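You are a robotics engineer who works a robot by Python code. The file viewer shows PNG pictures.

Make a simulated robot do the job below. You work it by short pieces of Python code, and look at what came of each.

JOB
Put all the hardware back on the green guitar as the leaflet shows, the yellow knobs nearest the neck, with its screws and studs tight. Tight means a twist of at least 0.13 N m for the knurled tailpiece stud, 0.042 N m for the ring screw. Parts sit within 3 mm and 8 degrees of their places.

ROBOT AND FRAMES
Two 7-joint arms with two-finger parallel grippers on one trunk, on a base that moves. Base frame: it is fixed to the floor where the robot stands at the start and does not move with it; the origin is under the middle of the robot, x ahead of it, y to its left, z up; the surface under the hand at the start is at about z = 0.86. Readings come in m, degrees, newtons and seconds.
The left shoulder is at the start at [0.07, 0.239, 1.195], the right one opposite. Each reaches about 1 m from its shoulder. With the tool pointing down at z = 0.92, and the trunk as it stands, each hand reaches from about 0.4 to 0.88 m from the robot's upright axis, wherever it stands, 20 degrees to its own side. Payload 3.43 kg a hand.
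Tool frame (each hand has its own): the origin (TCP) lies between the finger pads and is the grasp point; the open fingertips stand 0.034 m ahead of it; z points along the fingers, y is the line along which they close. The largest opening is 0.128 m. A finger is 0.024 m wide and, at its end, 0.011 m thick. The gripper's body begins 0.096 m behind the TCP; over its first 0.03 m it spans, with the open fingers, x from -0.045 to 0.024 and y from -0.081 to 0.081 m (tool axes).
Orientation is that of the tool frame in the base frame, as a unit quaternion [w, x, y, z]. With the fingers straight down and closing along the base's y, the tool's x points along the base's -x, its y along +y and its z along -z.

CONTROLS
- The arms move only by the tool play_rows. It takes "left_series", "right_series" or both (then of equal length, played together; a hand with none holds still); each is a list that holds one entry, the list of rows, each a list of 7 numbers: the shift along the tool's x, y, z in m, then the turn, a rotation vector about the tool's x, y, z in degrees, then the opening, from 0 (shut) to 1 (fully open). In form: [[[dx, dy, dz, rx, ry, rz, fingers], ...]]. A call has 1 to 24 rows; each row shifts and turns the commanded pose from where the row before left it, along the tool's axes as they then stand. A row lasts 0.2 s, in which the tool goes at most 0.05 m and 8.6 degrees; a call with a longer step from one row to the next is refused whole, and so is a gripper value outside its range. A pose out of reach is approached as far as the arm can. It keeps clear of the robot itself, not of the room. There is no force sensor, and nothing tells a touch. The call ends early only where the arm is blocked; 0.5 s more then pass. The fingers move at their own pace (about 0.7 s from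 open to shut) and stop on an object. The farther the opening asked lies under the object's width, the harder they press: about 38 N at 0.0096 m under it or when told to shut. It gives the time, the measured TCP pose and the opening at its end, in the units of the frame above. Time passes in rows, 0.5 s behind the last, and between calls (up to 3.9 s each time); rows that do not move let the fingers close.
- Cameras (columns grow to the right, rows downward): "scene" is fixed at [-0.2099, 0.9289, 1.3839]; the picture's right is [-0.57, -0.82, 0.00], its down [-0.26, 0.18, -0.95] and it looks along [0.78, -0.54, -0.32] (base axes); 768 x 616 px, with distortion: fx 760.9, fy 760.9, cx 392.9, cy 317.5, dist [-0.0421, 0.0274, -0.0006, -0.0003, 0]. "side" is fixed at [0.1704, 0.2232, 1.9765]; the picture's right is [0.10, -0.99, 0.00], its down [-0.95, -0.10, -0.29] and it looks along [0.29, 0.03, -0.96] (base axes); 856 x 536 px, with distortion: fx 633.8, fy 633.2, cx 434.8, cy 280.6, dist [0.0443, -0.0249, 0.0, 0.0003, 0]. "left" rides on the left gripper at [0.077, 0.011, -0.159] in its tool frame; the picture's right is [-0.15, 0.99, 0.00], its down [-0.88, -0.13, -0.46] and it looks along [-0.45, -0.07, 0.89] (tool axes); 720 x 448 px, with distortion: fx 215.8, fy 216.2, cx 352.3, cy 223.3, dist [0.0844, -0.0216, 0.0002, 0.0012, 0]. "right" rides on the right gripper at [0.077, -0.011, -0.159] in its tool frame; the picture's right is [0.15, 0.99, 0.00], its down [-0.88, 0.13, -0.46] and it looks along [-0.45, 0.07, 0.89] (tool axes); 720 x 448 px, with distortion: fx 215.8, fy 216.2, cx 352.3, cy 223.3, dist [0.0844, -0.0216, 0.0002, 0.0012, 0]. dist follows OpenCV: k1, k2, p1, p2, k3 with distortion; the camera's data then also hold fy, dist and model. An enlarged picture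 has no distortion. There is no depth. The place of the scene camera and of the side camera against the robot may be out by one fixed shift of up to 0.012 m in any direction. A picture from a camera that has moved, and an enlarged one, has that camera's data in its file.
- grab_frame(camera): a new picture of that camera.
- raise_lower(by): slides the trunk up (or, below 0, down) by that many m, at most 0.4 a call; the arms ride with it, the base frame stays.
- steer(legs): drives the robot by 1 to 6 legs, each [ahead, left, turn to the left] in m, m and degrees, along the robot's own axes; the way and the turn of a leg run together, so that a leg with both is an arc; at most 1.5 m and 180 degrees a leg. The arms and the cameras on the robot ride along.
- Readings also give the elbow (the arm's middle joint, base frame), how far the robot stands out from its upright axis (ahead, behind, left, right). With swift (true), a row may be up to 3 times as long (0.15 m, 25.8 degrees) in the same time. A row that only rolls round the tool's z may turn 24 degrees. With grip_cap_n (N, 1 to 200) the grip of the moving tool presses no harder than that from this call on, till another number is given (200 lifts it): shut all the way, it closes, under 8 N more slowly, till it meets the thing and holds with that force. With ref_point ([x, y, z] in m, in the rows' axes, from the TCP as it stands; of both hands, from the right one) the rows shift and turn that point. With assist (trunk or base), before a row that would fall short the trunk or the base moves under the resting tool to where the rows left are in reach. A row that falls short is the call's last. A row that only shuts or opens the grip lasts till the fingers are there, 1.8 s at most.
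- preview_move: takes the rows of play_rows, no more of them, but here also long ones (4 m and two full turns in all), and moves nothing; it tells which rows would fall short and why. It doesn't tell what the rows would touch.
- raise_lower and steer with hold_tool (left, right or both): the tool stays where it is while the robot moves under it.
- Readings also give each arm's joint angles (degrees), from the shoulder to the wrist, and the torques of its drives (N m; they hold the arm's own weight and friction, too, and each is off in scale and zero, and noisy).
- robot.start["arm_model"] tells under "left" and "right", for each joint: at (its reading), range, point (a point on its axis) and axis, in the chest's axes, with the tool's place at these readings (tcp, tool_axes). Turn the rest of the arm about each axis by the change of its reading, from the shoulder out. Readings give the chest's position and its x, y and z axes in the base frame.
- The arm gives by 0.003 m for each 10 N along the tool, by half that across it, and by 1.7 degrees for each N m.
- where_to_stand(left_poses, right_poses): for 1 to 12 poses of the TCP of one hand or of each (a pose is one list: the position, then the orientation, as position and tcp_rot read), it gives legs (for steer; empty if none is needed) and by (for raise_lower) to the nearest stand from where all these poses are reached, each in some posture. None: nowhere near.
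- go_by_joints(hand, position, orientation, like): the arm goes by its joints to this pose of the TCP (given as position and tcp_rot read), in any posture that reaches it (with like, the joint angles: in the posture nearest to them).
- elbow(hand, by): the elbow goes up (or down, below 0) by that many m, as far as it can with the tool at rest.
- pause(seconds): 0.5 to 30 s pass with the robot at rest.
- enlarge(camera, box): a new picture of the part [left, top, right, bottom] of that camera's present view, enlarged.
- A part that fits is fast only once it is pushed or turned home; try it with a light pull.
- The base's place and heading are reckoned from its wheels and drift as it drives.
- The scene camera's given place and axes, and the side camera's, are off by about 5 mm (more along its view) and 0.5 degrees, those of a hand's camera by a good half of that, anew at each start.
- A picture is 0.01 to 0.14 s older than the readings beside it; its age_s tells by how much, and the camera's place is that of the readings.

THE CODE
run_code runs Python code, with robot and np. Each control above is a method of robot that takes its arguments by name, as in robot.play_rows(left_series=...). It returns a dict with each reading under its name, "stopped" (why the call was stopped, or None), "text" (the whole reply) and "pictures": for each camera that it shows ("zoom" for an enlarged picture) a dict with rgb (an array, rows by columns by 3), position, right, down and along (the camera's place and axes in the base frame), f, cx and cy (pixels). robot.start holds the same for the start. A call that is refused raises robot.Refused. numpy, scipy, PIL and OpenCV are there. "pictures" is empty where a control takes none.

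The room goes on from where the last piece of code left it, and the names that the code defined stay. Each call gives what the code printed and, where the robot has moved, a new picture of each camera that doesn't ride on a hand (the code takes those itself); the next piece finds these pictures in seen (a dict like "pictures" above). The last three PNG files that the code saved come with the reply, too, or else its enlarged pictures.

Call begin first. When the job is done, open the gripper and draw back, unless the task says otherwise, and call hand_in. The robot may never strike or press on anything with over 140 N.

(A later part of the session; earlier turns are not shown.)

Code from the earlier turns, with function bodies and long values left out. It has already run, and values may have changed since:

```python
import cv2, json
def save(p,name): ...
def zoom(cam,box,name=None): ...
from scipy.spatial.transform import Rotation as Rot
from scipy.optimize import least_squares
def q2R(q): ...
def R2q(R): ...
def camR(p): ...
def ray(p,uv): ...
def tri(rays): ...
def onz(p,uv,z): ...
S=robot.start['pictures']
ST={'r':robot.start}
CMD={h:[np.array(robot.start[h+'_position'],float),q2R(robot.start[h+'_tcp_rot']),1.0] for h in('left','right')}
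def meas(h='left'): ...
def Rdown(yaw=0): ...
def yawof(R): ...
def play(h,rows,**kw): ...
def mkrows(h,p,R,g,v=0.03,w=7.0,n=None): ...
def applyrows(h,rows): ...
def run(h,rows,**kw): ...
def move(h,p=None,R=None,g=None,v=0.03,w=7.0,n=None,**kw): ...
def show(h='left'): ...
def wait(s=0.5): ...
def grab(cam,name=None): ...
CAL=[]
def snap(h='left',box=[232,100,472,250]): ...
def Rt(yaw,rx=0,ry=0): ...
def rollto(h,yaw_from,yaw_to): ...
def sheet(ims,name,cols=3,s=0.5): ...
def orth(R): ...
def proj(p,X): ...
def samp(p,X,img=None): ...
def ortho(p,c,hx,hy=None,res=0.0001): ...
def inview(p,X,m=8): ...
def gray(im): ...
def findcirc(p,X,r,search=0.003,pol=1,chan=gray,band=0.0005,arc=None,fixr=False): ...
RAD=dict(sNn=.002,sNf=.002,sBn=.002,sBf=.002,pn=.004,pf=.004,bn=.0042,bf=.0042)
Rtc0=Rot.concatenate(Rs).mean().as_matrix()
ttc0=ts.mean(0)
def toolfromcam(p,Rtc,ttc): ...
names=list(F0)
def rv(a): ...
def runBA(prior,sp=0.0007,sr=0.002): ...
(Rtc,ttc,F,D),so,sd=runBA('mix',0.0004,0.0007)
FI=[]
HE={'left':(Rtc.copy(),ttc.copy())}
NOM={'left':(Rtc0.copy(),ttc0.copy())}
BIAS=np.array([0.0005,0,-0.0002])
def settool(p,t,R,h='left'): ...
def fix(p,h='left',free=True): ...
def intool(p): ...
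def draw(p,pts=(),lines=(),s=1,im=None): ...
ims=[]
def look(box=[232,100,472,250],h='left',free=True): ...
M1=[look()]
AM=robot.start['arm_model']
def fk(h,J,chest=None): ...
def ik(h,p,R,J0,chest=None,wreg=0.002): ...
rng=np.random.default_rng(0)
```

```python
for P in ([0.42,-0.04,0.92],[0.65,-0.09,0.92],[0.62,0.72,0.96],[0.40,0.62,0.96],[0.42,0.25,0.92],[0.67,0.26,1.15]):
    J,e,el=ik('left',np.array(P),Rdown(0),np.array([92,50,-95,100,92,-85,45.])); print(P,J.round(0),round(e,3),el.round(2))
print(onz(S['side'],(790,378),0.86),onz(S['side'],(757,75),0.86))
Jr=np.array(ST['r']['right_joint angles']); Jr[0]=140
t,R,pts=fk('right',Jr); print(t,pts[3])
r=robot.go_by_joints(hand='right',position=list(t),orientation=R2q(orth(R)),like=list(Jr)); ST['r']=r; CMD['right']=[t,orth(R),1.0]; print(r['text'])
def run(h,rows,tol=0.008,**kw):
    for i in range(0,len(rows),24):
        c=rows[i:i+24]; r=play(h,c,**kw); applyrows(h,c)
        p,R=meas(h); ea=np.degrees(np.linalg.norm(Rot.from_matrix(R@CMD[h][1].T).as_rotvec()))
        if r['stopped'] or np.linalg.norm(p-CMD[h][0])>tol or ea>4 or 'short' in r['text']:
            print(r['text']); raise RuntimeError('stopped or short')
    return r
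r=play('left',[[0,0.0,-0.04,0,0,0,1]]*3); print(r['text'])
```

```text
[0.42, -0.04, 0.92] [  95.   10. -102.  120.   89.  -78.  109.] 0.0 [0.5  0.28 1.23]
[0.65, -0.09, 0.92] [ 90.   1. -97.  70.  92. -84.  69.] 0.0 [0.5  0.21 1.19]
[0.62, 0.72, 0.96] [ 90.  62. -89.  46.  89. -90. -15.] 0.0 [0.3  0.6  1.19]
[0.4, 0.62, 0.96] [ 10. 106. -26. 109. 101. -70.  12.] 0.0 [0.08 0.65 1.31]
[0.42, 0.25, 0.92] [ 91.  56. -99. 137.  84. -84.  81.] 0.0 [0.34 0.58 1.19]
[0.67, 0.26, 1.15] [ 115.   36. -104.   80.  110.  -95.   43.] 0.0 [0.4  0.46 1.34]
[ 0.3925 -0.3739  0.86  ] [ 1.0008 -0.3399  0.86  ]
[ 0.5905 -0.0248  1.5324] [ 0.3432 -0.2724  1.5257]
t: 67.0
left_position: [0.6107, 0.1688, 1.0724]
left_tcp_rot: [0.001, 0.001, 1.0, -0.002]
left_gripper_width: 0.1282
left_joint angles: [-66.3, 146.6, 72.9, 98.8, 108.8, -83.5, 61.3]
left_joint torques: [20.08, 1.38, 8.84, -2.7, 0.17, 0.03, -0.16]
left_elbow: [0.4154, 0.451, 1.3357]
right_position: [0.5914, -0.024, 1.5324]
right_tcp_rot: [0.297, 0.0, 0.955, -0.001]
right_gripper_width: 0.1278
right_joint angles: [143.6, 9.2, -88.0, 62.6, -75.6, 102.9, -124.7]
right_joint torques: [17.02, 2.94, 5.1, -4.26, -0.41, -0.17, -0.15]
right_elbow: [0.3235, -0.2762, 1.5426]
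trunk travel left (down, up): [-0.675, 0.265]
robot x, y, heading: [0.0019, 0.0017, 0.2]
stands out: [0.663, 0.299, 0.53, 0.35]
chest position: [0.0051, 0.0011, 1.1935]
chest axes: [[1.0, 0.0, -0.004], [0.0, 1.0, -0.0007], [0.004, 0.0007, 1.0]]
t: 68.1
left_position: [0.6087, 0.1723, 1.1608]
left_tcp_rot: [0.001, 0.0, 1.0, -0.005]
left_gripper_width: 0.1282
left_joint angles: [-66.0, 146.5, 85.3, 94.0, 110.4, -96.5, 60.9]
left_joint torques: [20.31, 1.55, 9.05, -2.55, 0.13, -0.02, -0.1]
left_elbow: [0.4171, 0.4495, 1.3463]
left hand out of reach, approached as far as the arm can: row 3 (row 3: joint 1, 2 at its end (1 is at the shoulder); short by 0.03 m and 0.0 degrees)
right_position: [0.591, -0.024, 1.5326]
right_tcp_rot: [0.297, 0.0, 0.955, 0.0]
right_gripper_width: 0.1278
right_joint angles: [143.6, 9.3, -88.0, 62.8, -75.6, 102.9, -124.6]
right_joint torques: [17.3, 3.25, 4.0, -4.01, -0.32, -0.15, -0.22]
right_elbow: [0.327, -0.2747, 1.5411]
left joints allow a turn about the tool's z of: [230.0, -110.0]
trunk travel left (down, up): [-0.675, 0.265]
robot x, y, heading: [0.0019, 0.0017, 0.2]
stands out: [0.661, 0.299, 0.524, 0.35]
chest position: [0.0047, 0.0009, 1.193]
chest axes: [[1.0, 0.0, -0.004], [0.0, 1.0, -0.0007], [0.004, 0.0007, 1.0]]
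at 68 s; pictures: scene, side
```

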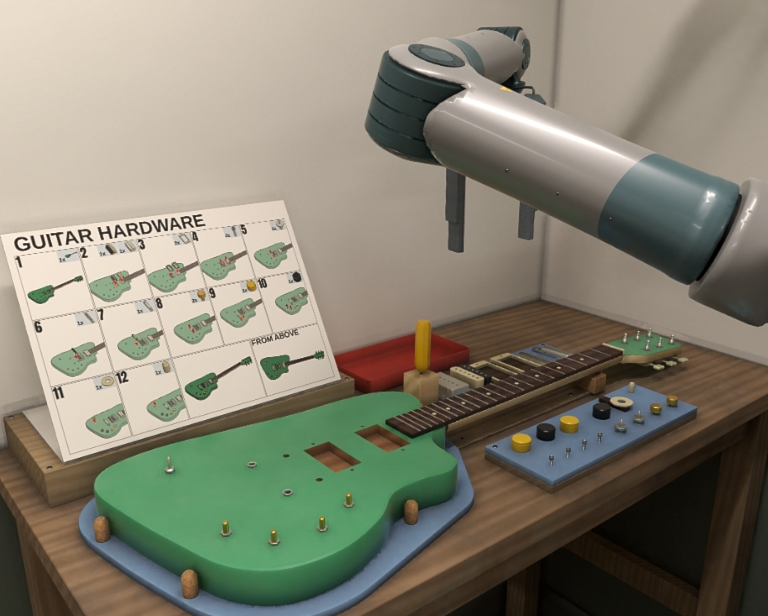

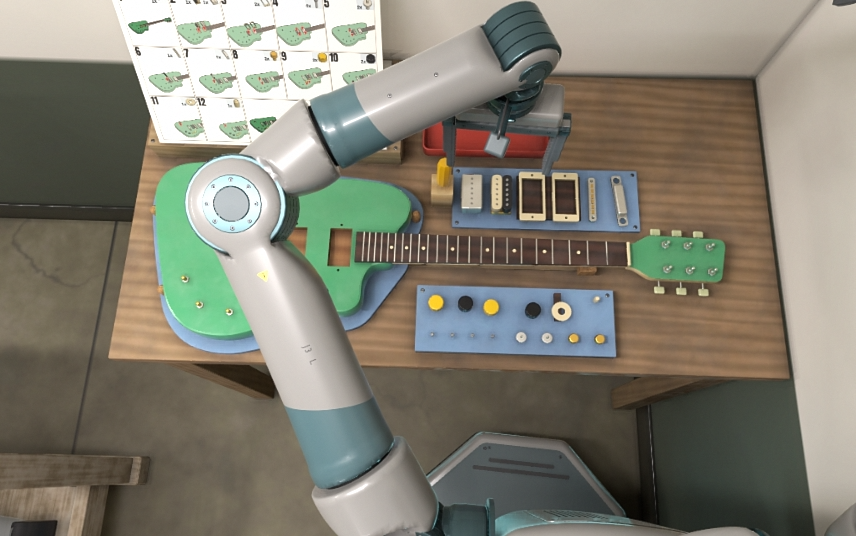

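```python
J0=np.array(ST['r']['left_joint angles'])
P1=np.array([0.40,0.50,1.20])
J1,e,el=ik('left',P1,Rdown(0),np.array([110,75,-100,110,110,-95,35.]),wreg=1e-5); print(J1.round(0),e,el)
for a in np.linspace(0,1,9):
    t,R,pts=fk('left',J0+a*(J1-J0)); print(round(a,2),t.round(2),R[:,2].round(2),pts[3].round(2),pts[5].round(2))
```

```text
[ 149.   79. -116.  112.  113. -115.   36.] 1.435987216132741e-06 [0.1405 0.6528 1.2822]
0.0 [0.6  0.17 1.16] [ 0.01 -0.01 -1.  ] [0.41 0.45 1.34] [0.6  0.17 1.4 ]
0.12 [0.58 0.34 1.26] [ 0.13  0.24 -0.96] [0.3  0.5  1.45] [0.55 0.28 1.49]
0.25 [0.49 0.49 1.32] [ 0.13  0.32 -0.94] [0.16 0.56 1.47] [0.46 0.42 1.54]
0.38 [0.38 0.6  1.31] [ 0.11  0.23 -0.97] [0.04 0.6  1.42] [0.36 0.55 1.54]
0.5 [0.33 0.64 1.24] [ 0.11  0.04 -0.99] [-0.01  0.64  1.33] [0.3  0.63 1.47]
0.62 [0.33 0.62 1.17] [ 0.11 -0.15 -0.98] [0.   0.66 1.25] [0.3  0.65 1.4 ]
0.75 [0.36 0.57 1.14] [ 0.06 -0.24 -0.97] [0.06 0.67 1.21] [0.35 0.63 1.37]
0.88 [0.4  0.52 1.16] [ 0.02 -0.18 -0.98] [0.12 0.66 1.22] [0.39 0.56 1.39]
1.0 [0.4 0.5 1.2] [ 0. -0. -1.] [0.14 0.65 1.28] [0.4  0.5  1.44]
at 68 s; pictures: none, as the robot has not moved
```

```python
P1=np.array([0.48,0.46,1.14])
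J1,e,el=ik('left',P1,Rdown(0),np.array([120,70,-105,105,110,-100,35.]),wreg=1e-4); print(J1.round(0),e,el)
zs=[fk('left',J0+a*(J1-J0))[0] for a in np.linspace(0,1,9)]; print(np.array(zs).round(2))
assert min(z[2] for z in zs)>1.09
def gojoint(h,p,R,like):
    r=robot.go_by_joints(hand=h,position=[float(x) for x in p],orientation=R2q(R),like=[float(x) for x in like]); ST['r']=r; CMD[h]=[np.array(p,float),R.copy(),CMD[h][2]]; return r
r=gojoint('left',P1,Rdown(0),J1); print(r['text'])
move('left',n=2); show()
```

```text
[ 123.   72. -101.  109.  106. -106.   39.] 3.1595305853583596e-08 [0.2091 0.6363 1.2766]
[[0.6  0.17 1.16]
 [0.59 0.34 1.24]
 [0.52 0.49 1.29]
 [0.43 0.59 1.27]
 [0.38 0.64 1.21]
 [0.38 0.62 1.13]
 [0.42 0.56 1.1 ]
 [0.46 0.5  1.1 ]
 [0.48 0.46 1.14]]
t: 77.3
left_position: [0.4799, 0.4598, 1.1392]
left_tcp_rot: [-0.001, 0.0, 1.0, 0.0]
left_gripper_width: 0.1282
left_joint angles: [118.3, 72.6, -95.3, 110.5, 105.8, -107.3, 39.9]
left_joint torques: [12.43, -10.08, 8.26, -1.5, 0.27, -0.09, -0.22]
left_elbow: [0.2101, 0.638, 1.2695]
right_position: [0.5912, -0.0237, 1.5328]
right_tcp_rot: [0.298, 0.0, 0.955, 0.0]
right_gripper_width: 0.1278
right_joint angles: [143.8, 9.6, -88.8, 63.2, -75.0, 102.2, -124.5]
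right_joint torques: [17.06, 2.16, 4.6, -4.26, -0.38, -0.15, -0.2]
right_elbow: [0.322, -0.2788, 1.5424]
trunk travel left (down, up): [-0.675, 0.265]
robot x, y, heading: [0.0019, 0.0017, 0.2]
stands out: [0.62, 0.299, 0.715, 0.35]
chest position: [0.0038, 0.0021, 1.1977]
chest axes: [[1.0, 0.0, -0.0032], [0.0, 1.0, -0.0017], [0.0032, 0.0017, 1.0]]
left t 77.8 pos [0.4797 0.4595 1.1394] err mm [-0.3 -0.5 -0.6] rot err [0.   0.11 0.  ] w 0.1282 J [118.3, 72.5, -95.3, 110.6, 105.9, -107.3, 40.0]
at 78 s; pictures: scene, side
```

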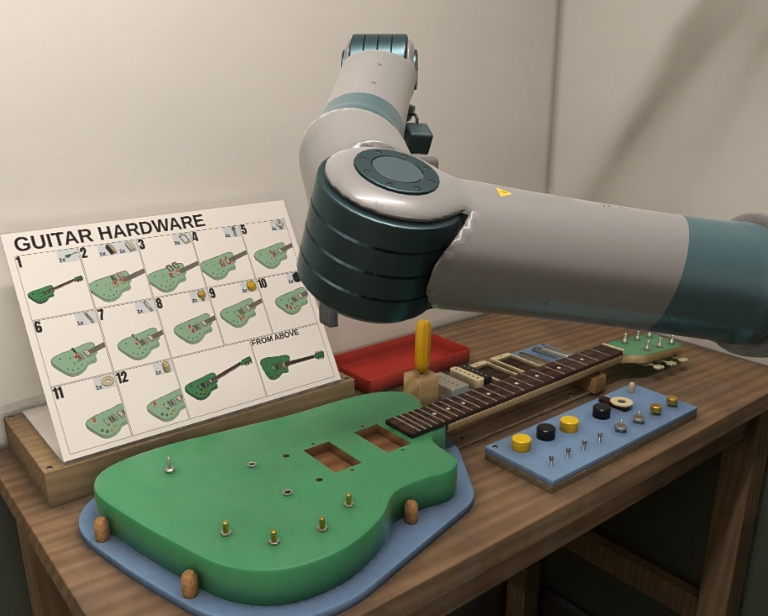

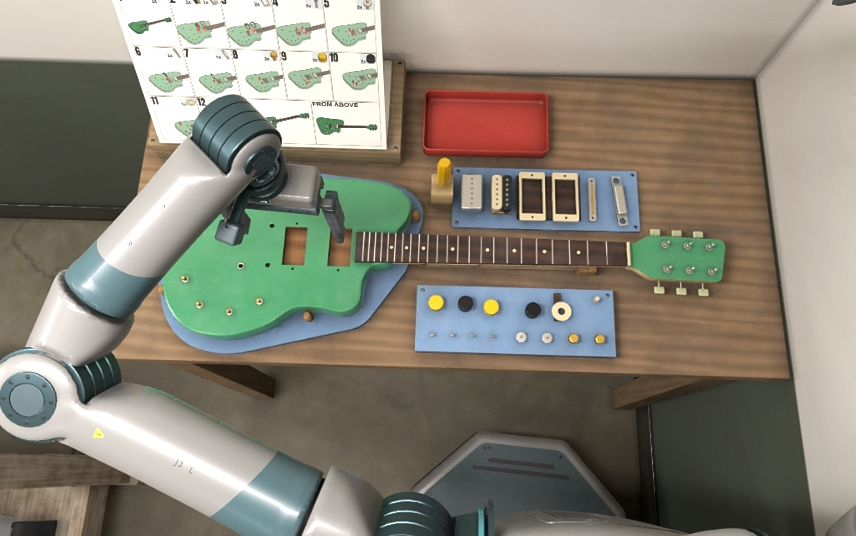

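```python
YAW={'left':0.0}
def go(p=None,yaw=None,g=None,v=0.04,w=8.0,h='left',**kw):
    """straight move with continuous yaw, tool down"""
    y0=YAW[h]; y1=y0 if yaw is None else yaw
    p0=CMD[h][0]; p=p0 if p is None else np.array(p,float); g=CMD[h][2] if g is None else g
    n=max(1,int(np.ceil(max(np.linalg.norm(p-p0)/v,abs(y1-y0)/w)-1e-9)))
    rows=[]; R=CMD[h][1].copy(); dR=rv(np.radians([0,0,-(y1-y0)/n]))
    for i in range(n): rows.append(list(R.T@(p-p0)/n)+[0,0,-(y1-y0)/n,g]); R=R@dR
    YAW[h]=y1
    return run(h,rows,**kw)
SV={}
def survey(key,poses,box=[232,100,472,250]):
    for p,y in poses:
        go(p,y); wait(); show(); SV.setdefault(key,[]).append(look(box))
survey('g',[([0.52,0.50,1.01],0),([0.45,0.60,1.02],0),([0.45,0.60,1.02],-90),([0.57,0.66,1.03],-60),([0.57,0.66,1.03],30)])
for n in ('sBn','sBf','pn','pf'):
    d=findcirc(SV['g'][0],F[n],RAD[n]+0.0002,0.005); print(n,(d['X']-F[n])*1e3)
go([0.52,0.45,1.08],0); go([0.60,0.14,1.08],0)
survey('f',[([0.64,0.14,1.0],0),([0.64,0.0,1.0],0),([0.64,0.0,1.0],-90),([0.64,0.12,1.0],-90),([0.64,0.12,1.0],-180),([0.64,0.0,1.0],-180)])
go([0.55,0.05,1.03],-90)
survey('n',[([0.44,0.03,0.99],-90),([0.44,0.18,0.99],-90),([0.44,0.18,0.99],0),([0.44,0.03,0.99],0),([0.44,0.03,0.99],-180),([0.44,0.18,0.99],-180)])
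sheet(SV['g'],'a.png',3,0.66);sheet(SV['f'],'b.png',3,0.66);sheet(SV['n'],'c.png',3,0.66)
```

```text
left t 79.7 pos [0.5195 0.4994 1.0106] err mm [-0.5 -0.6  0.6] rot err [0.   0.11 0.  ] w 0.1282 J [107.6, 74.4, -103.0, 105.9, 95.5, -92.6, 31.1]
left t 81.6 pos [0.4493 0.5991 1.0198] err mm [-0.7 -0.9 -0.2] rot err [0.   0.11 0.  ] w 0.1282 J [108.7, 87.5, -99.3, 104.8, 93.0, -98.8, 17.4]
left t 85.1 pos [0.4512 0.599  1.0202] err mm [ 1.2 -1.   0.2] rot err [ 0.24 -0.08 -0.  ] w 0.1282 J [103.1, 87.4, -93.5, 104.9, 92.7, -99.1, -72.3]
left t 87.1 pos [0.5696 0.6605 1.0294] err mm [-0.4  0.5 -0.6] rot err [-0.14  0.21 -0.1 ] w 0.1282 J [102.2, 71.7, -95.2, 73.5, 91.9, -97.3, -58.3]
left t 90.6 pos [0.5697 0.6614 1.0291] err mm [-0.3  1.4 -0.9] rot err [ 0.08  0.14 -0.09] w 0.1282 J [100.2, 72.0, -92.2, 74.0, 90.7, -97.8, 31.9]
sBn [ 0.9895 -0.1792  0.    ]
sBf [ 1.0245 -0.268   0.    ]
pn [ 1.0537 -0.1741  0.    ]
pf [ 1.0886 -0.2506  0.    ]
left t 96.7 pos [0.6401 0.1399 0.9993] err mm [ 0.1 -0.1 -0.7] rot err [-0.11  0.23  0.34] w 0.1282 J [96.9, 30.1, -93.8, 93.6, 95.9, -89.3, 63.4]
left t 99.0 pos [0.6395 0.0009 1.    ] err mm [-0.5  0.9 -0. ] rot err [-0.11  0.23  0.34] w 0.1282 J [96.9, 13.4, -93.9, 84.3, 96.8, -88.3, 70.8]
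left t 102.5 pos [0.6394 0.0001 1.0006] err mm [-0.6  0.1  0.6] rot err [-0.08  0.08 -0.  ] w 0.1282 J [95.3, 13.4, -90.9, 84.1, 94.9, -90.8, -19.3]
left t 104.1 pos [0.6371 0.1229 0.9992] err mm [-2.9  2.9 -0.8] rot err [-0.08  0.24 -0.  ] w 0.1282 J [94.7, 28.2, -90.5, 93.4, 94.1, -91.4, -24.7]
left t 107.6 pos [0.6412 0.1199 0.9986] err mm [ 1.2 -0.1 -1.4] rot err [-0.    0.23  0.11] w 0.1282 J [94.0, 27.7, -88.8, 92.4, 93.6, -93.0, -115.3]
left t 109.2 pos [ 0.6399 -0.0006  0.9997] err mm [-0.1 -0.6 -0.3] rot err [ 0.11  0.11 -0.11] w 0.1282 J [94.3, 13.3, -89.7, 83.8, 93.9, -91.7, -109.4]
left t 113.9 pos [0.4413 0.0294 0.9901] err mm [ 1.3 -0.6  0.1] rot err [ 0.  0. -0.] w 0.1282 J [97.0, 21.3, -91.3, 124.2, 95.9, -87.4, 12.6]
left t 116.0 pos [0.4405 0.1812 0.9905] err mm [0.5 1.2 0.5] rot err [-0.08  0.08 -0.08] w 0.1282 J [97.1, 44.4, -92.0, 133.4, 95.5, -88.7, -1.3]
left t 119.4 pos [0.4397 0.1802 0.9895] err mm [-0.3  0.2 -0.5] rot err [-0.23  0.   -0.11] w 0.1282 J [98.9, 44.5, -94.4, 133.5, 95.7, -86.8, 88.5]
left t 121.2 pos [0.4379 0.0292 0.9905] err mm [-2.1 -0.8  0.5] rot err [-0.    0.23 -0.11] w 0.1282 J [98.8, 21.2, -93.9, 124.7, 96.2, -84.8, 102.8]
left t 126.9 pos [0.4397 0.0307 0.9908] err mm [-0.3  0.7  0.8] rot err [ 0.11  0.11 -0.23] w 0.1282 J [92.8, 21.4, -87.7, 124.5, 93.9, -91.3, -77.1]
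left t 128.8 pos [0.4411 0.1812 0.9908] err mm [1.1 1.2 0.8] rot err [ 0.11  0.11 -0.23] w 0.1282 J [93.3, 44.4, -87.3, 133.3, 95.0, -92.1, -91.2]
at 129 s; pictures: scene, side, a.png, b.png, c.png
```

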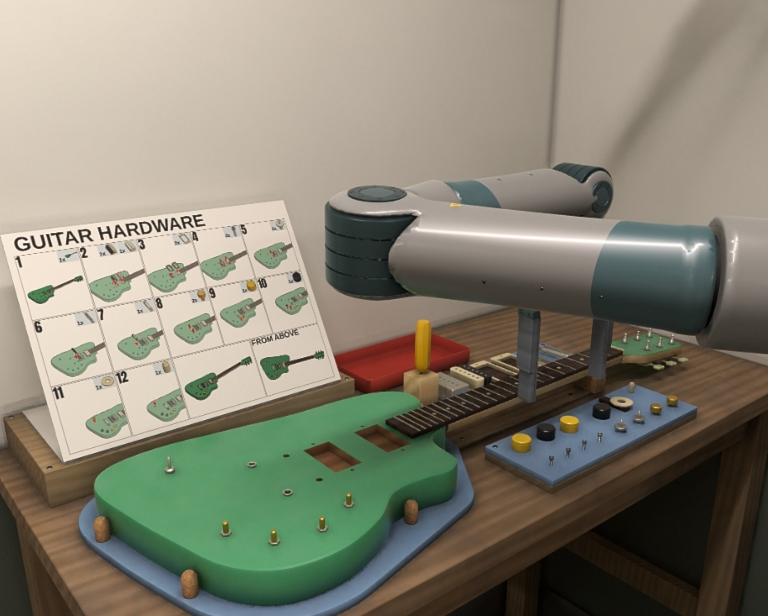

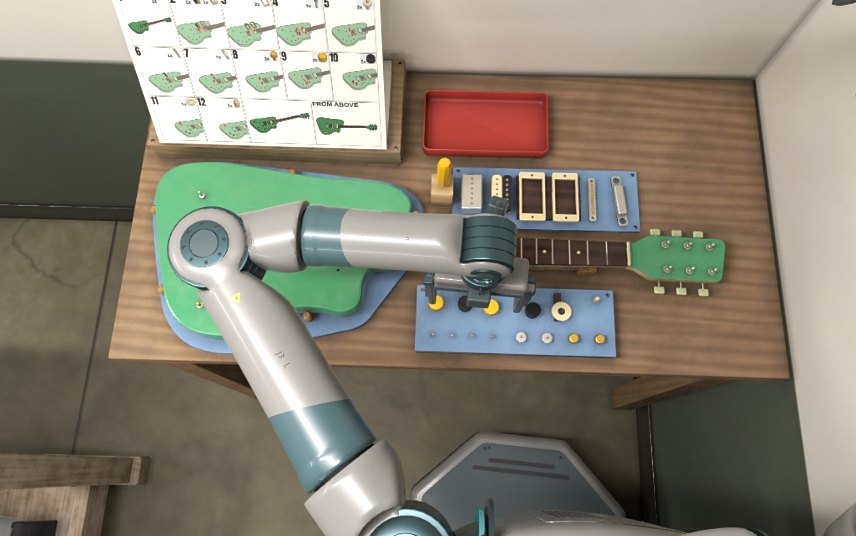

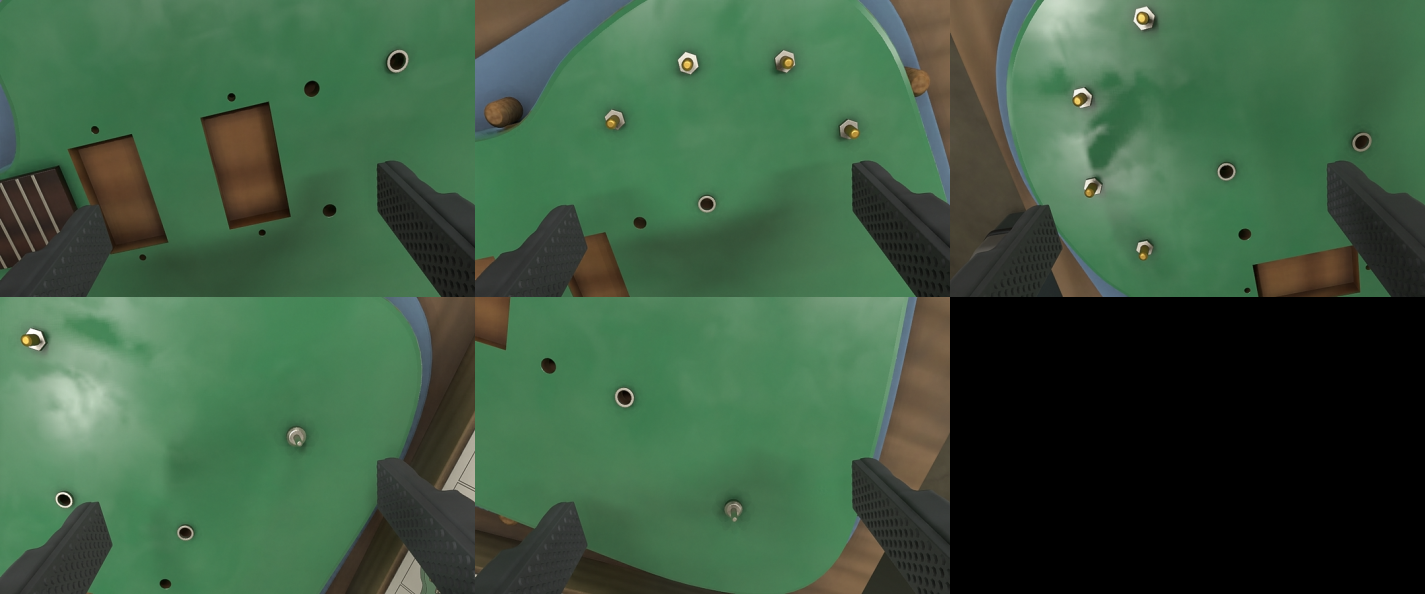

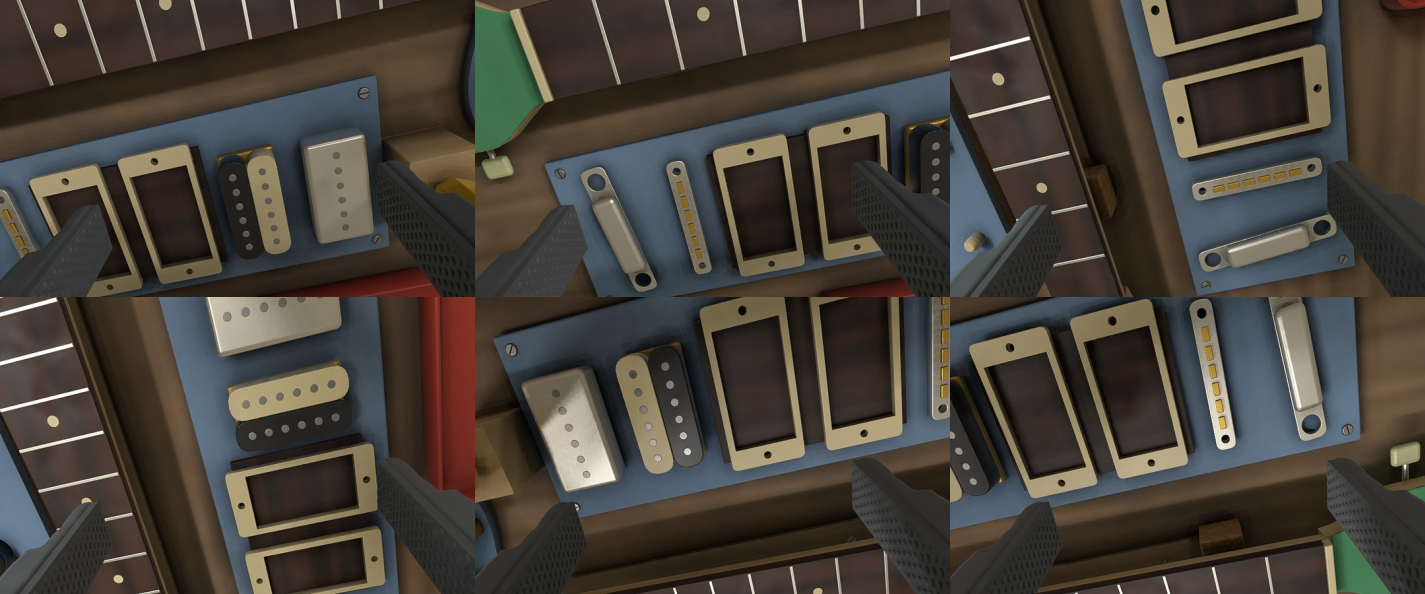

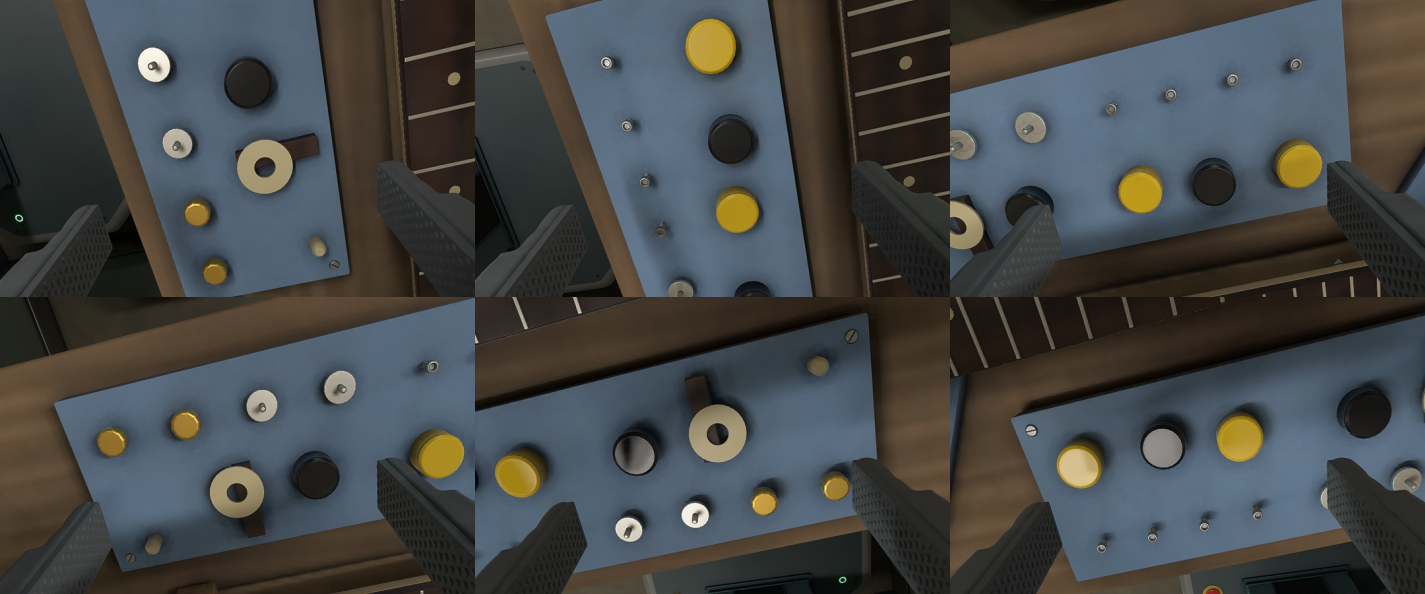

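```python
def clk(key,x,y,s=0.66,W=475,H=297,cols=3):
    k=int(y//H)*cols+int(x//W); return ray(SV[key][k],((x%W+0.5)/s-0.5,(y%H+0.5)/s-0.5))
init={
 'c1':('f',[(336,156),(585,473)],.0024),'c6':('f',[(345,228),(556,394)],.0024),
 'zc1':('f',[(262,172),(659,457),(246,404)],.0024),'zc6':('f',[(276,241),(633,373),(331,384)],.0024),
 'zb1':('f',[(232,177),(687,451),(252,436)],.0024),'zb6':('f',[(249,248),(665,365),(336,417)],.0024),
 'r1n':('f',[(154,161),(767,455),(241,505)],.0022),'r1f':('f',[(189,271),(742,310),(367,479)],.0022),
 'r2n':('f',[(750,152),(1151,463),(1182,119)],.0022),'r2f':('f',[(771,264),(1112,320),(1317,88)],.0022),
 'brn':('f',[(677,171),(1225,439),(1202,190)],.0022),'brf':('f',[(702,265),(1201,313),(1311,168)],.0022),
 'tpn':('f',[(596,182),(1311,423),(1212,260)],.005),'tpf':('f',[(644,281),(1321,228)],.005),
 'mf1':('f',[(364,93),(576,508)],.0035),'mf2':('f',[(377,240),(511,350)],.0035),'mf3':('f',[(560,173),(1347,429),(1206,285)],.0035),
 'Y1':('n',[(711,46),(1299,166),(1079,466)],.012),'K1':('n',[(731,142),(1214,185),(1163,448)],.012),'Y2':('n',[(738,213),(1140,191),(1239,439)],.012),'K2':('n',[(247,83),(316,479),(634,454)],.012),
 'S1':('n',[(606,63),(1296,64),(1101,548)],.003),'S2':('n',[(626,126),(1232,80),(1152,537)],.003),'S3':('n',[(644,182),(1171,95),(1204,526)],.003),'S4':('n',[(660,231),(1111,110),(1257,515)],.003),
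 'P1':('n',[(154,65),(340,387),(628,529)],.009),'P2':('n',[(177,144),(261,406),(695,514)],.009),
 'T1':('n',[(197,213),(185,425),(764,503)],.007),'T2':('n',[(214,273),(111,443),(836,488)],.007),
 'W':('n',[(264,167),(237,492),(718,433)],.017),'mn2':('n',[(334,265),(131,558),(851,336)],.0035),
 'k1':('g',[(611,122),(1143,255)],.003),'k2':('g',[(688,64),(1089,192)],.003),'k3':('g',[(788,63),(1078,99)],.003),'k4':('g',[(854,133),(1142,18),(26,340)],.003),
 'sw':('g',[(299,444),(734,517)],.0015)}
MP={}
for n,(key,cl,r) in init.items():
    X,e=tri([clk(key,*c) for c in cl]); MP[n]=dict(X=X,r=r,key=key); print(n,X,(np.array(e)*1e3).round(1))
```

```text
c1 [0.644  0.2003 0.8963] [0.3 0.3]
c6 [0.6926 0.2031 0.898 ] [0.1 0.1]
zc1 [0.6475 0.1536 0.8957] [0.5 0.8 0.5]
zc6 [0.697  0.1574 0.8955] [0.3 0.3 0.5]
zb1 [0.6483 0.135  0.8958] [0.4 0.3 0.7]
zb6 [0.6986 0.1387 0.8971] [0.2 0.4 0.5]
r1n [0.6344 0.086  0.8823] [0.3 0.3 0.6]
r1f [0.7192 0.0919 0.882 ] [0.6 0.5 1.1]
r2n [0.6388 0.0244 0.8835] [0.3 1.  0.9]
r2f [0.7228 0.0303 0.8828] [0.5 0.6 0.3]
brn [ 0.6453 -0.0249  0.8788] [0.6 0.9 0.3]
brf [ 0.7186 -0.02    0.8791] [0.6 0.5 0.2]
tpn [ 0.6457 -0.0811  0.8755] [0.6 0.5 0.5]
tpf [ 0.7238 -0.0637  0.8822] [0. 0.]
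mf1 [0.6134 0.2231 0.8727] [0.6 0.6]
mf2 [0.7185 0.231  0.8726] [0.1 0.1]
mf3 [ 0.6375 -0.1054  0.8707] [0.6 0.7 0.2]
Y1 [0.4493 0.2462 0.8945] [0.2 0.3 0.5]
K1 [0.4528 0.1942 0.8962] [0.3 0.4 0.6]
Y2 [0.4507 0.1489 0.8946] [0.8 0.5 0.3]
K2 [0.4535 0.0758 0.8966] [1.2 0.9 0.5]
S1 [0.3921 0.2468 0.8939] [0.2 0.4 0.3]
S2 [0.3947 0.212  0.8936] [0.3 0.3 0.3]
S3 [0.3974 0.1774 0.8937] [0.3 0.3 0.4]
S4 [0.4001 0.1429 0.8937] [0.6 0.4 0.4]
P1 [0.404  0.0929 0.8911] [0.3 0.6 0.7]
P2 [0.4073 0.0479 0.8905] [0.8 0.7 0.8]
T1 [0.4104 0.0036 0.8947] [0.8 0.5 0.9]
T2 [ 0.4137 -0.041   0.8956] [1.  0.7 0.9]
W [0.4567 0.0259 0.8908] [0.9 1.  1.2]
mn2 [ 0.4964 -0.0545  0.8833] [0.9 0.8 1. ]
k1 [0.4131 0.5479 0.9294] [0.1 0.1]
k2 [0.3899 0.5959 0.9312] [0.1 0.1]
k3 [0.3973 0.6484 0.9297] [0.5 0.5]
k4 [0.4396 0.682  0.9311] [0.1 0.2 0.1]
sw [0.5975 0.6852 0.936 ] [0.9 0.9]
at 129 s; pictures: none, as the robot has not moved
```

```python
go([0.45,0.30,1.08],-90); go([0.36,0.52,1.12],0); wait(); show()
FX={'side':[], 'scene':[]}
def zat(cam,X,wpx=None,name=None):
    base=FIX[cam] if cam in FIX else S[cam]
    uv=proj(S[cam],X); H,W=S[cam]['rgb'].shape[:2]; wpx=wpx or W//6; hpx=int(wpx*H/W)
    l=int(np.clip(uv[0]-wpx/2,0,W-wpx)); t=int(np.clip(uv[1]-hpx/2,0,H-hpx))
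    z=dict(zoom(cam,[l,t,l+wpx,t+hpx])); z['cam']=cam
    if cam in FIX:
        for k in('position','right','down','along'): z[k]=FIX[cam][k]
    if name: save(z,name)
    return z
FIX={}
for X in ([0.67,0.16,0.89],[0.68,-0.03,0.88],[0.43,0.19,0.89],[0.44,0.02,0.89],[0.52,0.47,0.917],[0.5,0.6,0.917]):
    FX['side'].append(zat('side',X))
for X in ([0.67,0.19,0.92],[0.68,0.02,0.88],[0.43,0.19,0.89],[0.44,0.02,0.89],[0.52,0.47,0.917],[0.51,0.57,0.917],[0.40,0.57,0.917],[0.42,0.66,0.917],[0.6,0.685,0.925]):
    FX['scene'].append(zat('scene',X))
sheet(FX['side'],'a.png',3,0.55); sheet(FX['scene'],'b.png',3,0.6)
```

```text
left t 135.4 pos [0.3617 0.5208 1.1177] err mm [ 1.7  0.8 -2.3] rot err [-0.11  0.34 -0.11] w 0.1282 J [110.2, 90.6, -81.2, 122.5, 106.6, -114.5, 35.3]
at 135 s; pictures: scene, side, a.png, b.png
```

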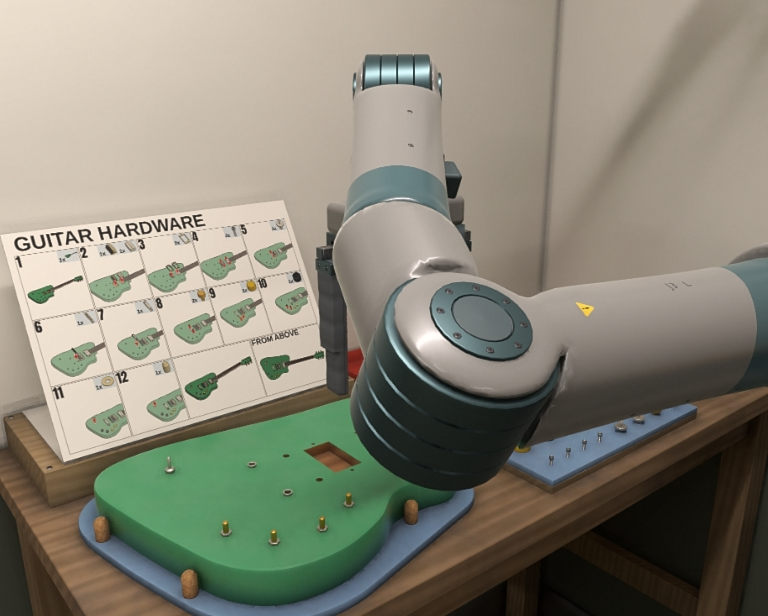

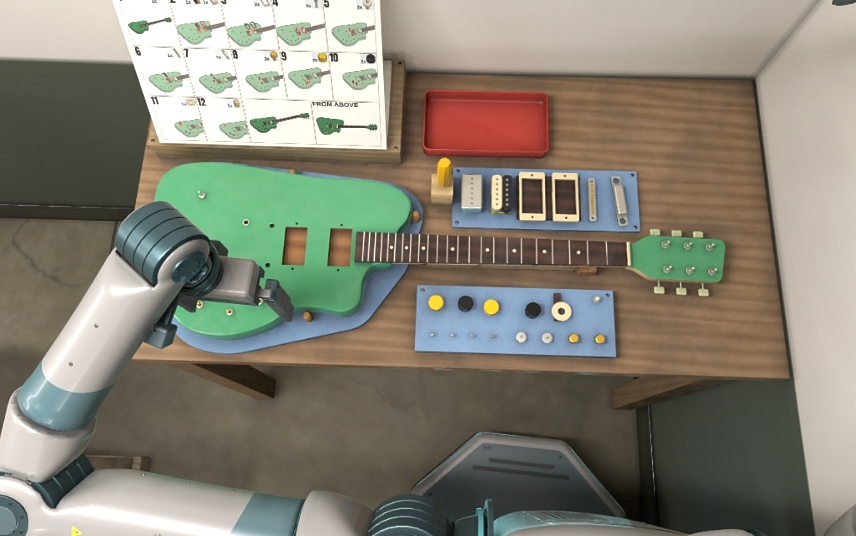

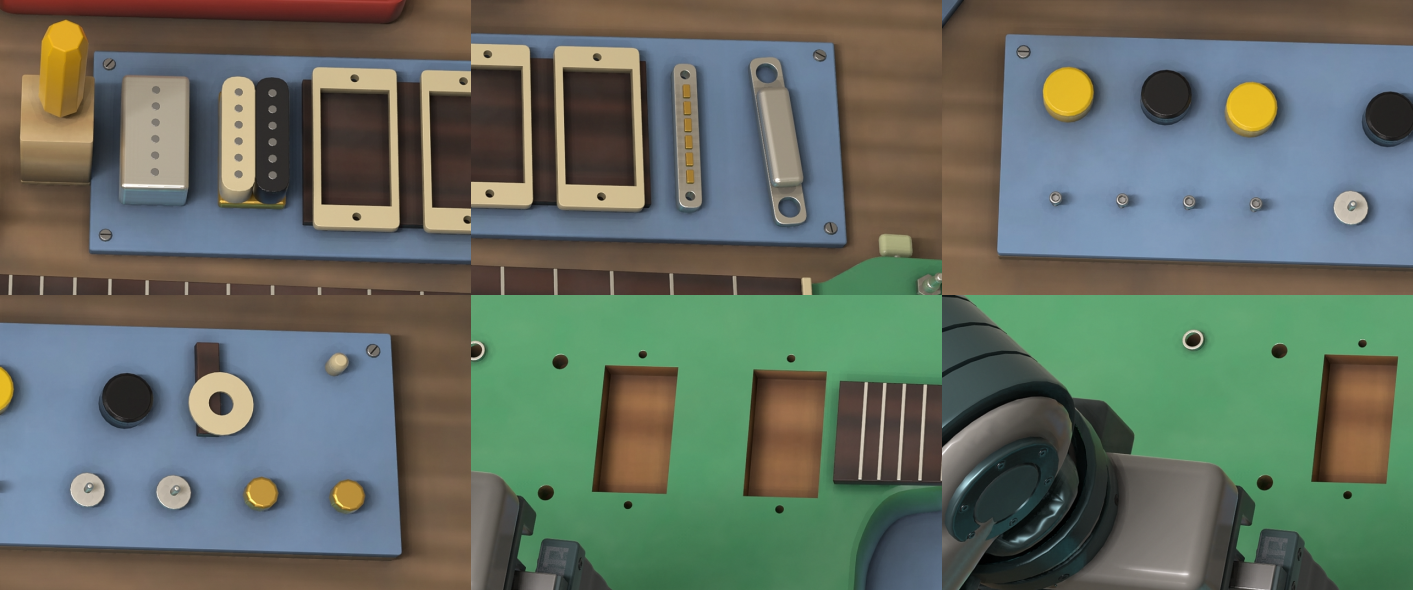

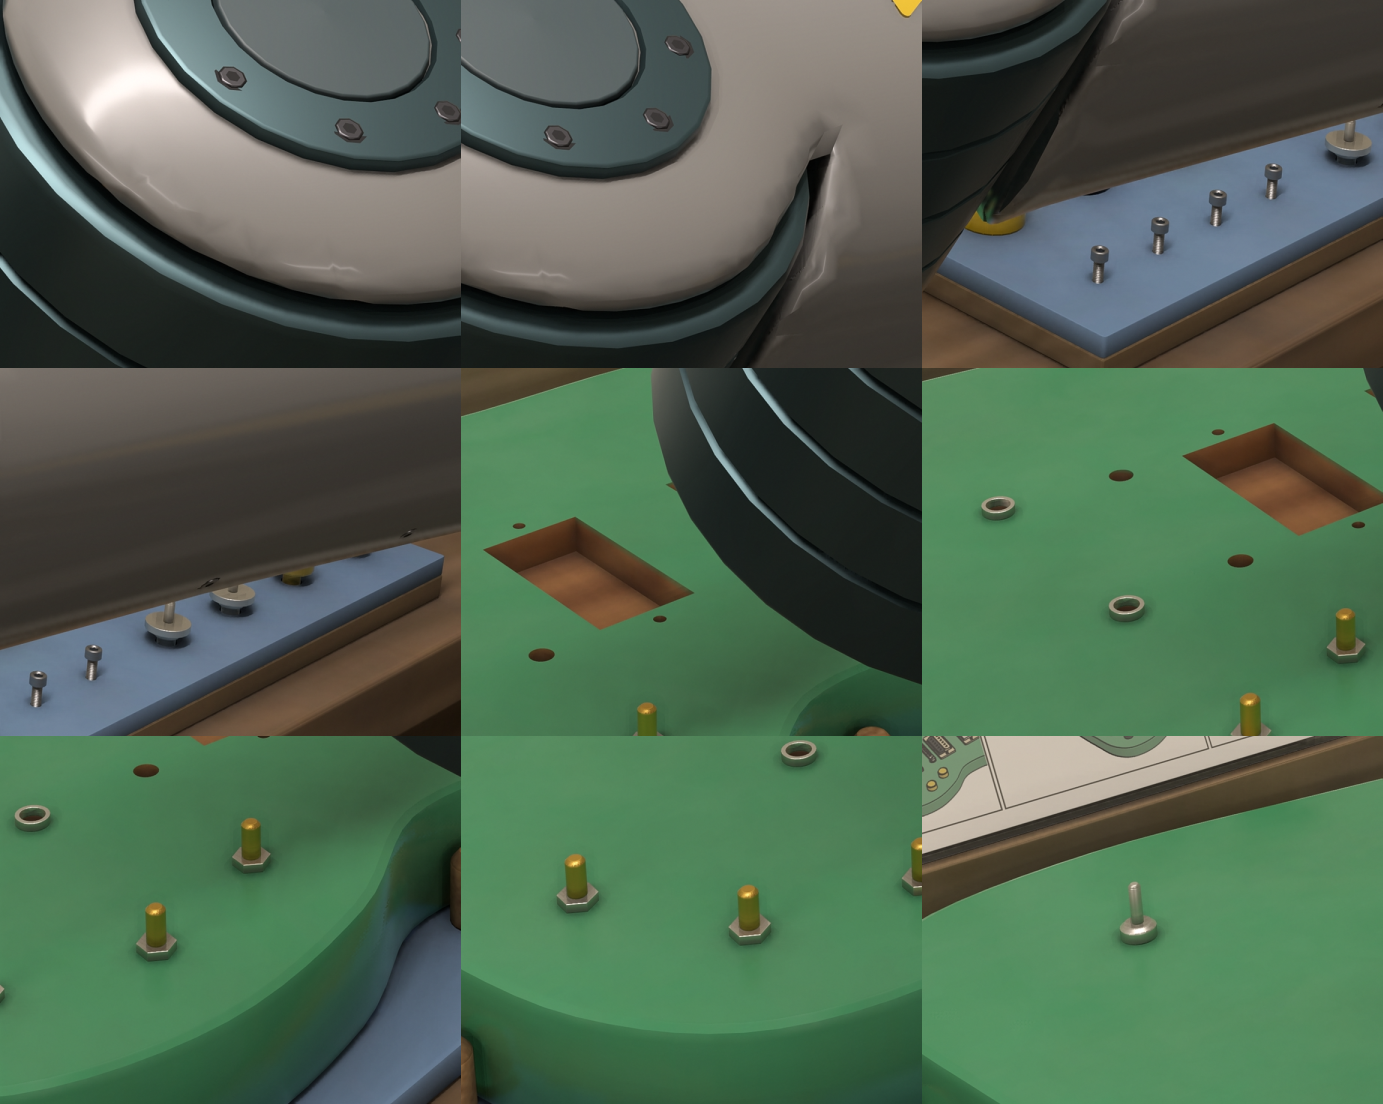

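```python
go([0.48,0.46,1.10],0)
r=robot.raise_lower(by=0.12); ST['r']=r; print(r['text'])
for h in('left','right'): CMD[h][0]=CMD[h][0]+[0,0,0.12]
go([0.50,0.44,1.15]); wait(); show()
FX['scene']=FX['scene'][5:]
for X in ([0.67,0.19,0.92],[0.68,0.02,0.88],[0.43,0.19,0.89],[0.44,0.02,0.89],[0.52,0.47,0.917]):
    FX['scene'].append(zat('scene',X))
sheet(FX['scene'][4:],'b.png',3,0.6)
```

```text
t: 138.9
left_position: [0.4806, 0.4613, 1.2173]
left_tcp_rot: [0.001, 0.001, 1.0, -0.001]
left_gripper_width: 0.1282
left_joint angles: [110.2, 74.4, -90.7, 113.0, 102.4, -104.9, 40.0]
left_joint torques: [12.28, -7.24, 8.69, -1.9, 0.28, -0.03, -0.16]
left_elbow: [0.209, 0.6426, 1.3607]
right_position: [0.5914, -0.0244, 1.6517]
right_tcp_rot: [0.296, 0.0, 0.955, -0.001]
right_gripper_width: 0.1278
right_joint angles: [143.9, 9.2, -88.5, 62.0, -75.1, 102.7, -125.3]
right_joint torques: [16.97, 2.17, 4.52, -5.21, -0.38, -0.05, -0.28]
right_elbow: [0.3217, -0.2766, 1.6587]
trunk travel left (down, up): [-0.794, 0.146]
robot x, y, heading: [0.0019, 0.0017, 0.2]
stands out: [0.62, 0.299, 0.719, 0.347]
chest position: [0.0043, 0.0028, 1.3123]
chest axes: [[1.0, 0.0, -0.0034], [0.0, 1.0, -0.0019], [0.0034, 0.0019, 1.0]]
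left t 141.1 pos [0.5006 0.44   1.1499] err mm [ 0.6 -0.  -0.1] rot err [-0.11 -0.11 -0.11] w 0.1282 J [102.5, 72.4, -92.9, 114.3, 97.0, -96.4, 42.0]
at 141 s; pictures: scene, side, b.png
```

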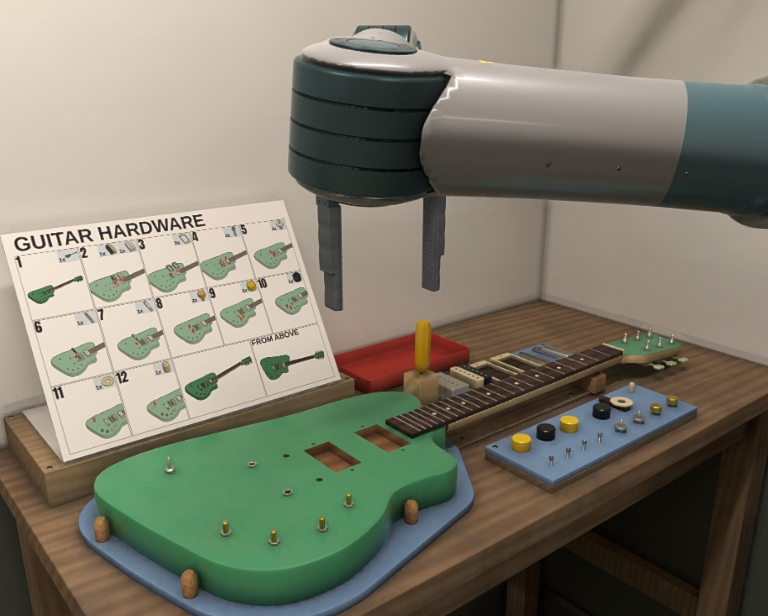

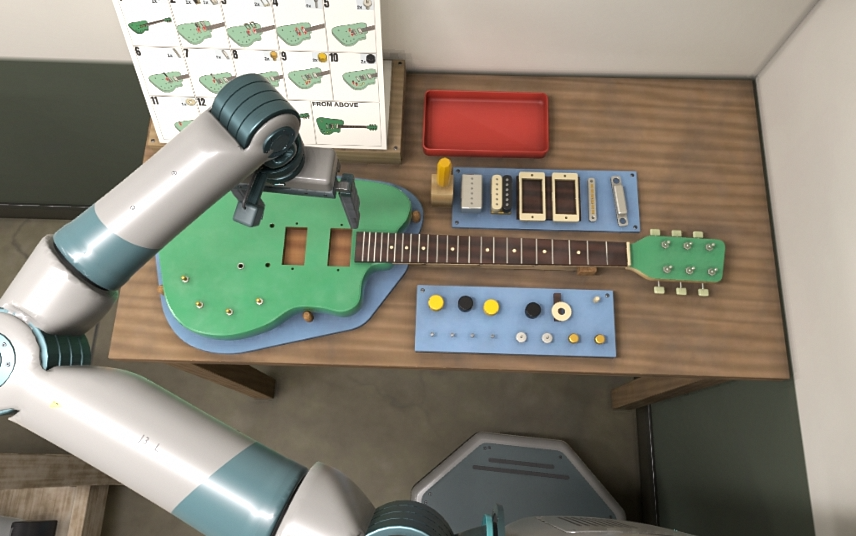

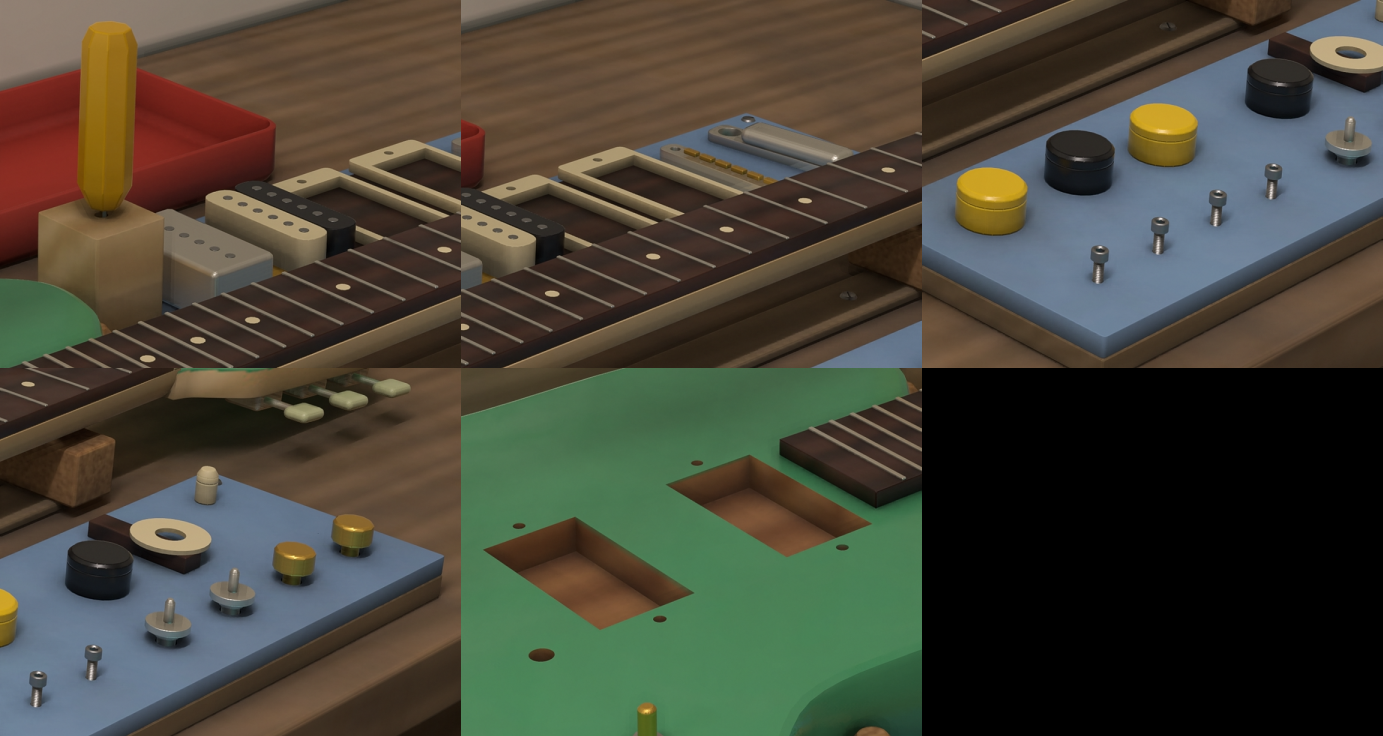

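```python
MP['tpf']['X']=np.array([0.7262,-0.0645,0.8757])
for n in F: MP[n]=dict(X=F[n].copy(),r=RAD[n]+0.0002*(n[0]!='b'),key='g')
good='c1 c6 zc1 zc6 zb1 zb6 r1n r1f r2n r2f brn brf tpn tpf mf1 mf2 mf3 W P1 P2 mn2'.split()+list(F)
def detect(views,names,search=0.0025,band=0.0007,verbose=True,qmin=0.6):
    O=[]
    for k,p in enumerate(views):
        s=''
        for n in names:
            X=MP[n]['X']; r=MP[n]['r']
            if not all(inview(p,X+np.array(d)*r*1.2,3) for d in([1,0,0],[-1,0,0],[0,1,0],[0,-1,0])): continue
            d=findcirc(p,X,r,search,pol=1 if n in F else 0,band=band)
            if d and d['q']>qmin and d['st']>0.5: O.append((k,n,d['uv'],d['r'])); s+=f" {n}:{((d['X']-X)[:2]*1e3).round(1)}r{d['r']*1e3:.2f}"
        if verbose: print(k,s)
    return O
HV=SV['g']+SV['f']+SV['n']
OH=detect(HV,good)
```

```text
0  sNn:[ 0.9 -0.2]r2.23 sNf:[ 0.9 -0.3]r2.22 sBn:[ 1.  -0.2]r2.22 sBf:[ 1.  -0.3]r2.20 pn:[ 1.1 -0.2]r4.21 pf:[ 1.1 -0.2]r4.20 bn:[ 1.1 -0.1]r4.19
1  pn:[ 0.9 -0.7]r4.21 bn:[ 1.  -0.7]r4.14
2  sBn:[ 0.3 -0.3]r2.18 pn:[ 0.4 -0.2]r4.21 bn:[ 0.4 -0.2]r4.19 bf:[ 0.5 -0.2]r4.12
3  pf:[ 0.7 -1.1]r4.20 bn:[ 0.4 -0.9]r4.23 bf:[ 0.7 -0.9]r4.17
4  pf:[0.3 0.2]r4.21 bf:[0.4 0.1]r4.16
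5  c1:[-0.7 -0.3]r2.32 c6:[-0.6  0.2]r2.33 zc1:[-0.6  0.4]r2.31 zc6:[-0.4  0.2]r2.34 zb1:[-0.1  0.1]r2.34 zb6:[-1.4  0.2]r2.36 r1n:[-0.2 -0.1]r2.42 r1f:[-0.7  0.1]r2.42 r2n:[-0.5  0.6]r2.40 r2f:[-0.3  0.5]r2.42 mf1:[-0.2 -0.2]r3.54
6  zb1:[0.1 1.1]r2.35 r1n:[-0.1  0.3]r2.40 r1f:[-0.5  0.6]r2.40 r2n:[-0.4  0.3]r2.40 r2f:[-0.1  0.5]r2.40 brn:[0.3 0. ]r2.69 brf:[0.1 0.4]r2.73 tpn:[0.1 0.4]r5.95 tpf:[-0.  -1.5]r6.03
7  r1n:[-0.6 -0.1]r2.41 r2n:[-0.5  0.1]r2.38 r2f:[-0.2  0.3]r2.41 brn:[ 0.  -0.3]r2.71 brf:[0.1 0.2]r2.71
8  c1:[ 0.2 -0.1]r2.37 zc1:[0.2 0.2]r2.35 zc6:[0.6 0. ]r2.32 zb1:[ 0.6 -0.1]r2.28 zb6:[0.  0.1]r2.33 r1n:[ 0.6 -0.5]r2.39 r1f:[ 0.6 -0.3]r2.43 r2n:[0.7 0.2]r2.41 r2f:[ 1.2 -0. ]r2.41
9  c1:[-0.7 -0.2]r2.42 c6:[0.5 0. ]r2.34 zc1:[-0.9  0.5]r1.98 zc6:[-0.7  0.4]r2.33 zb1:[-0.3  0.2]r2.11 zb6:[-0.9  0.1]r2.21 r1n:[-0.  -0.2]r2.40 r1f:[-0.5  0.2]r2.36 r2n:[0.5 0.3]r2.38 brn:[ 0.7 -0.1]r2.57
10  zb1:[-0.9  0. ]r2.12 r1n:[-0.6 -0.7]r2.43 r1f:[-1.2 -0.3]r2.42 r2n:[-0.3 -0.7]r2.41 r2f:[-0.3 -0.4]r2.42 brn:[-0.1 -0.9]r2.78 brf:[ 0.  -0.6]r2.67
11  W:[-0.5  0.4]r16.95 P1:[-0.5  0.4]r8.71 P2:[-0.7  0.7]r8.76
12 
13  P1:[-0.7  0.4]r8.80
14  W:[1.  0.4]r17.02 P1:[0.3 0.3]r8.77 P2:[0.3 0.7]r8.81 mn2:[ 0.6 -0.2]r3.12
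15  W:[-0.3 -0.6]r16.98 P1:[-0.1 -0.9]r8.71 P2:[-0.5 -0.5]r8.76 mn2:[ 0.1 -1.2]r3.16
16
at 141 s; pictures: none, as the robot has not moved
```

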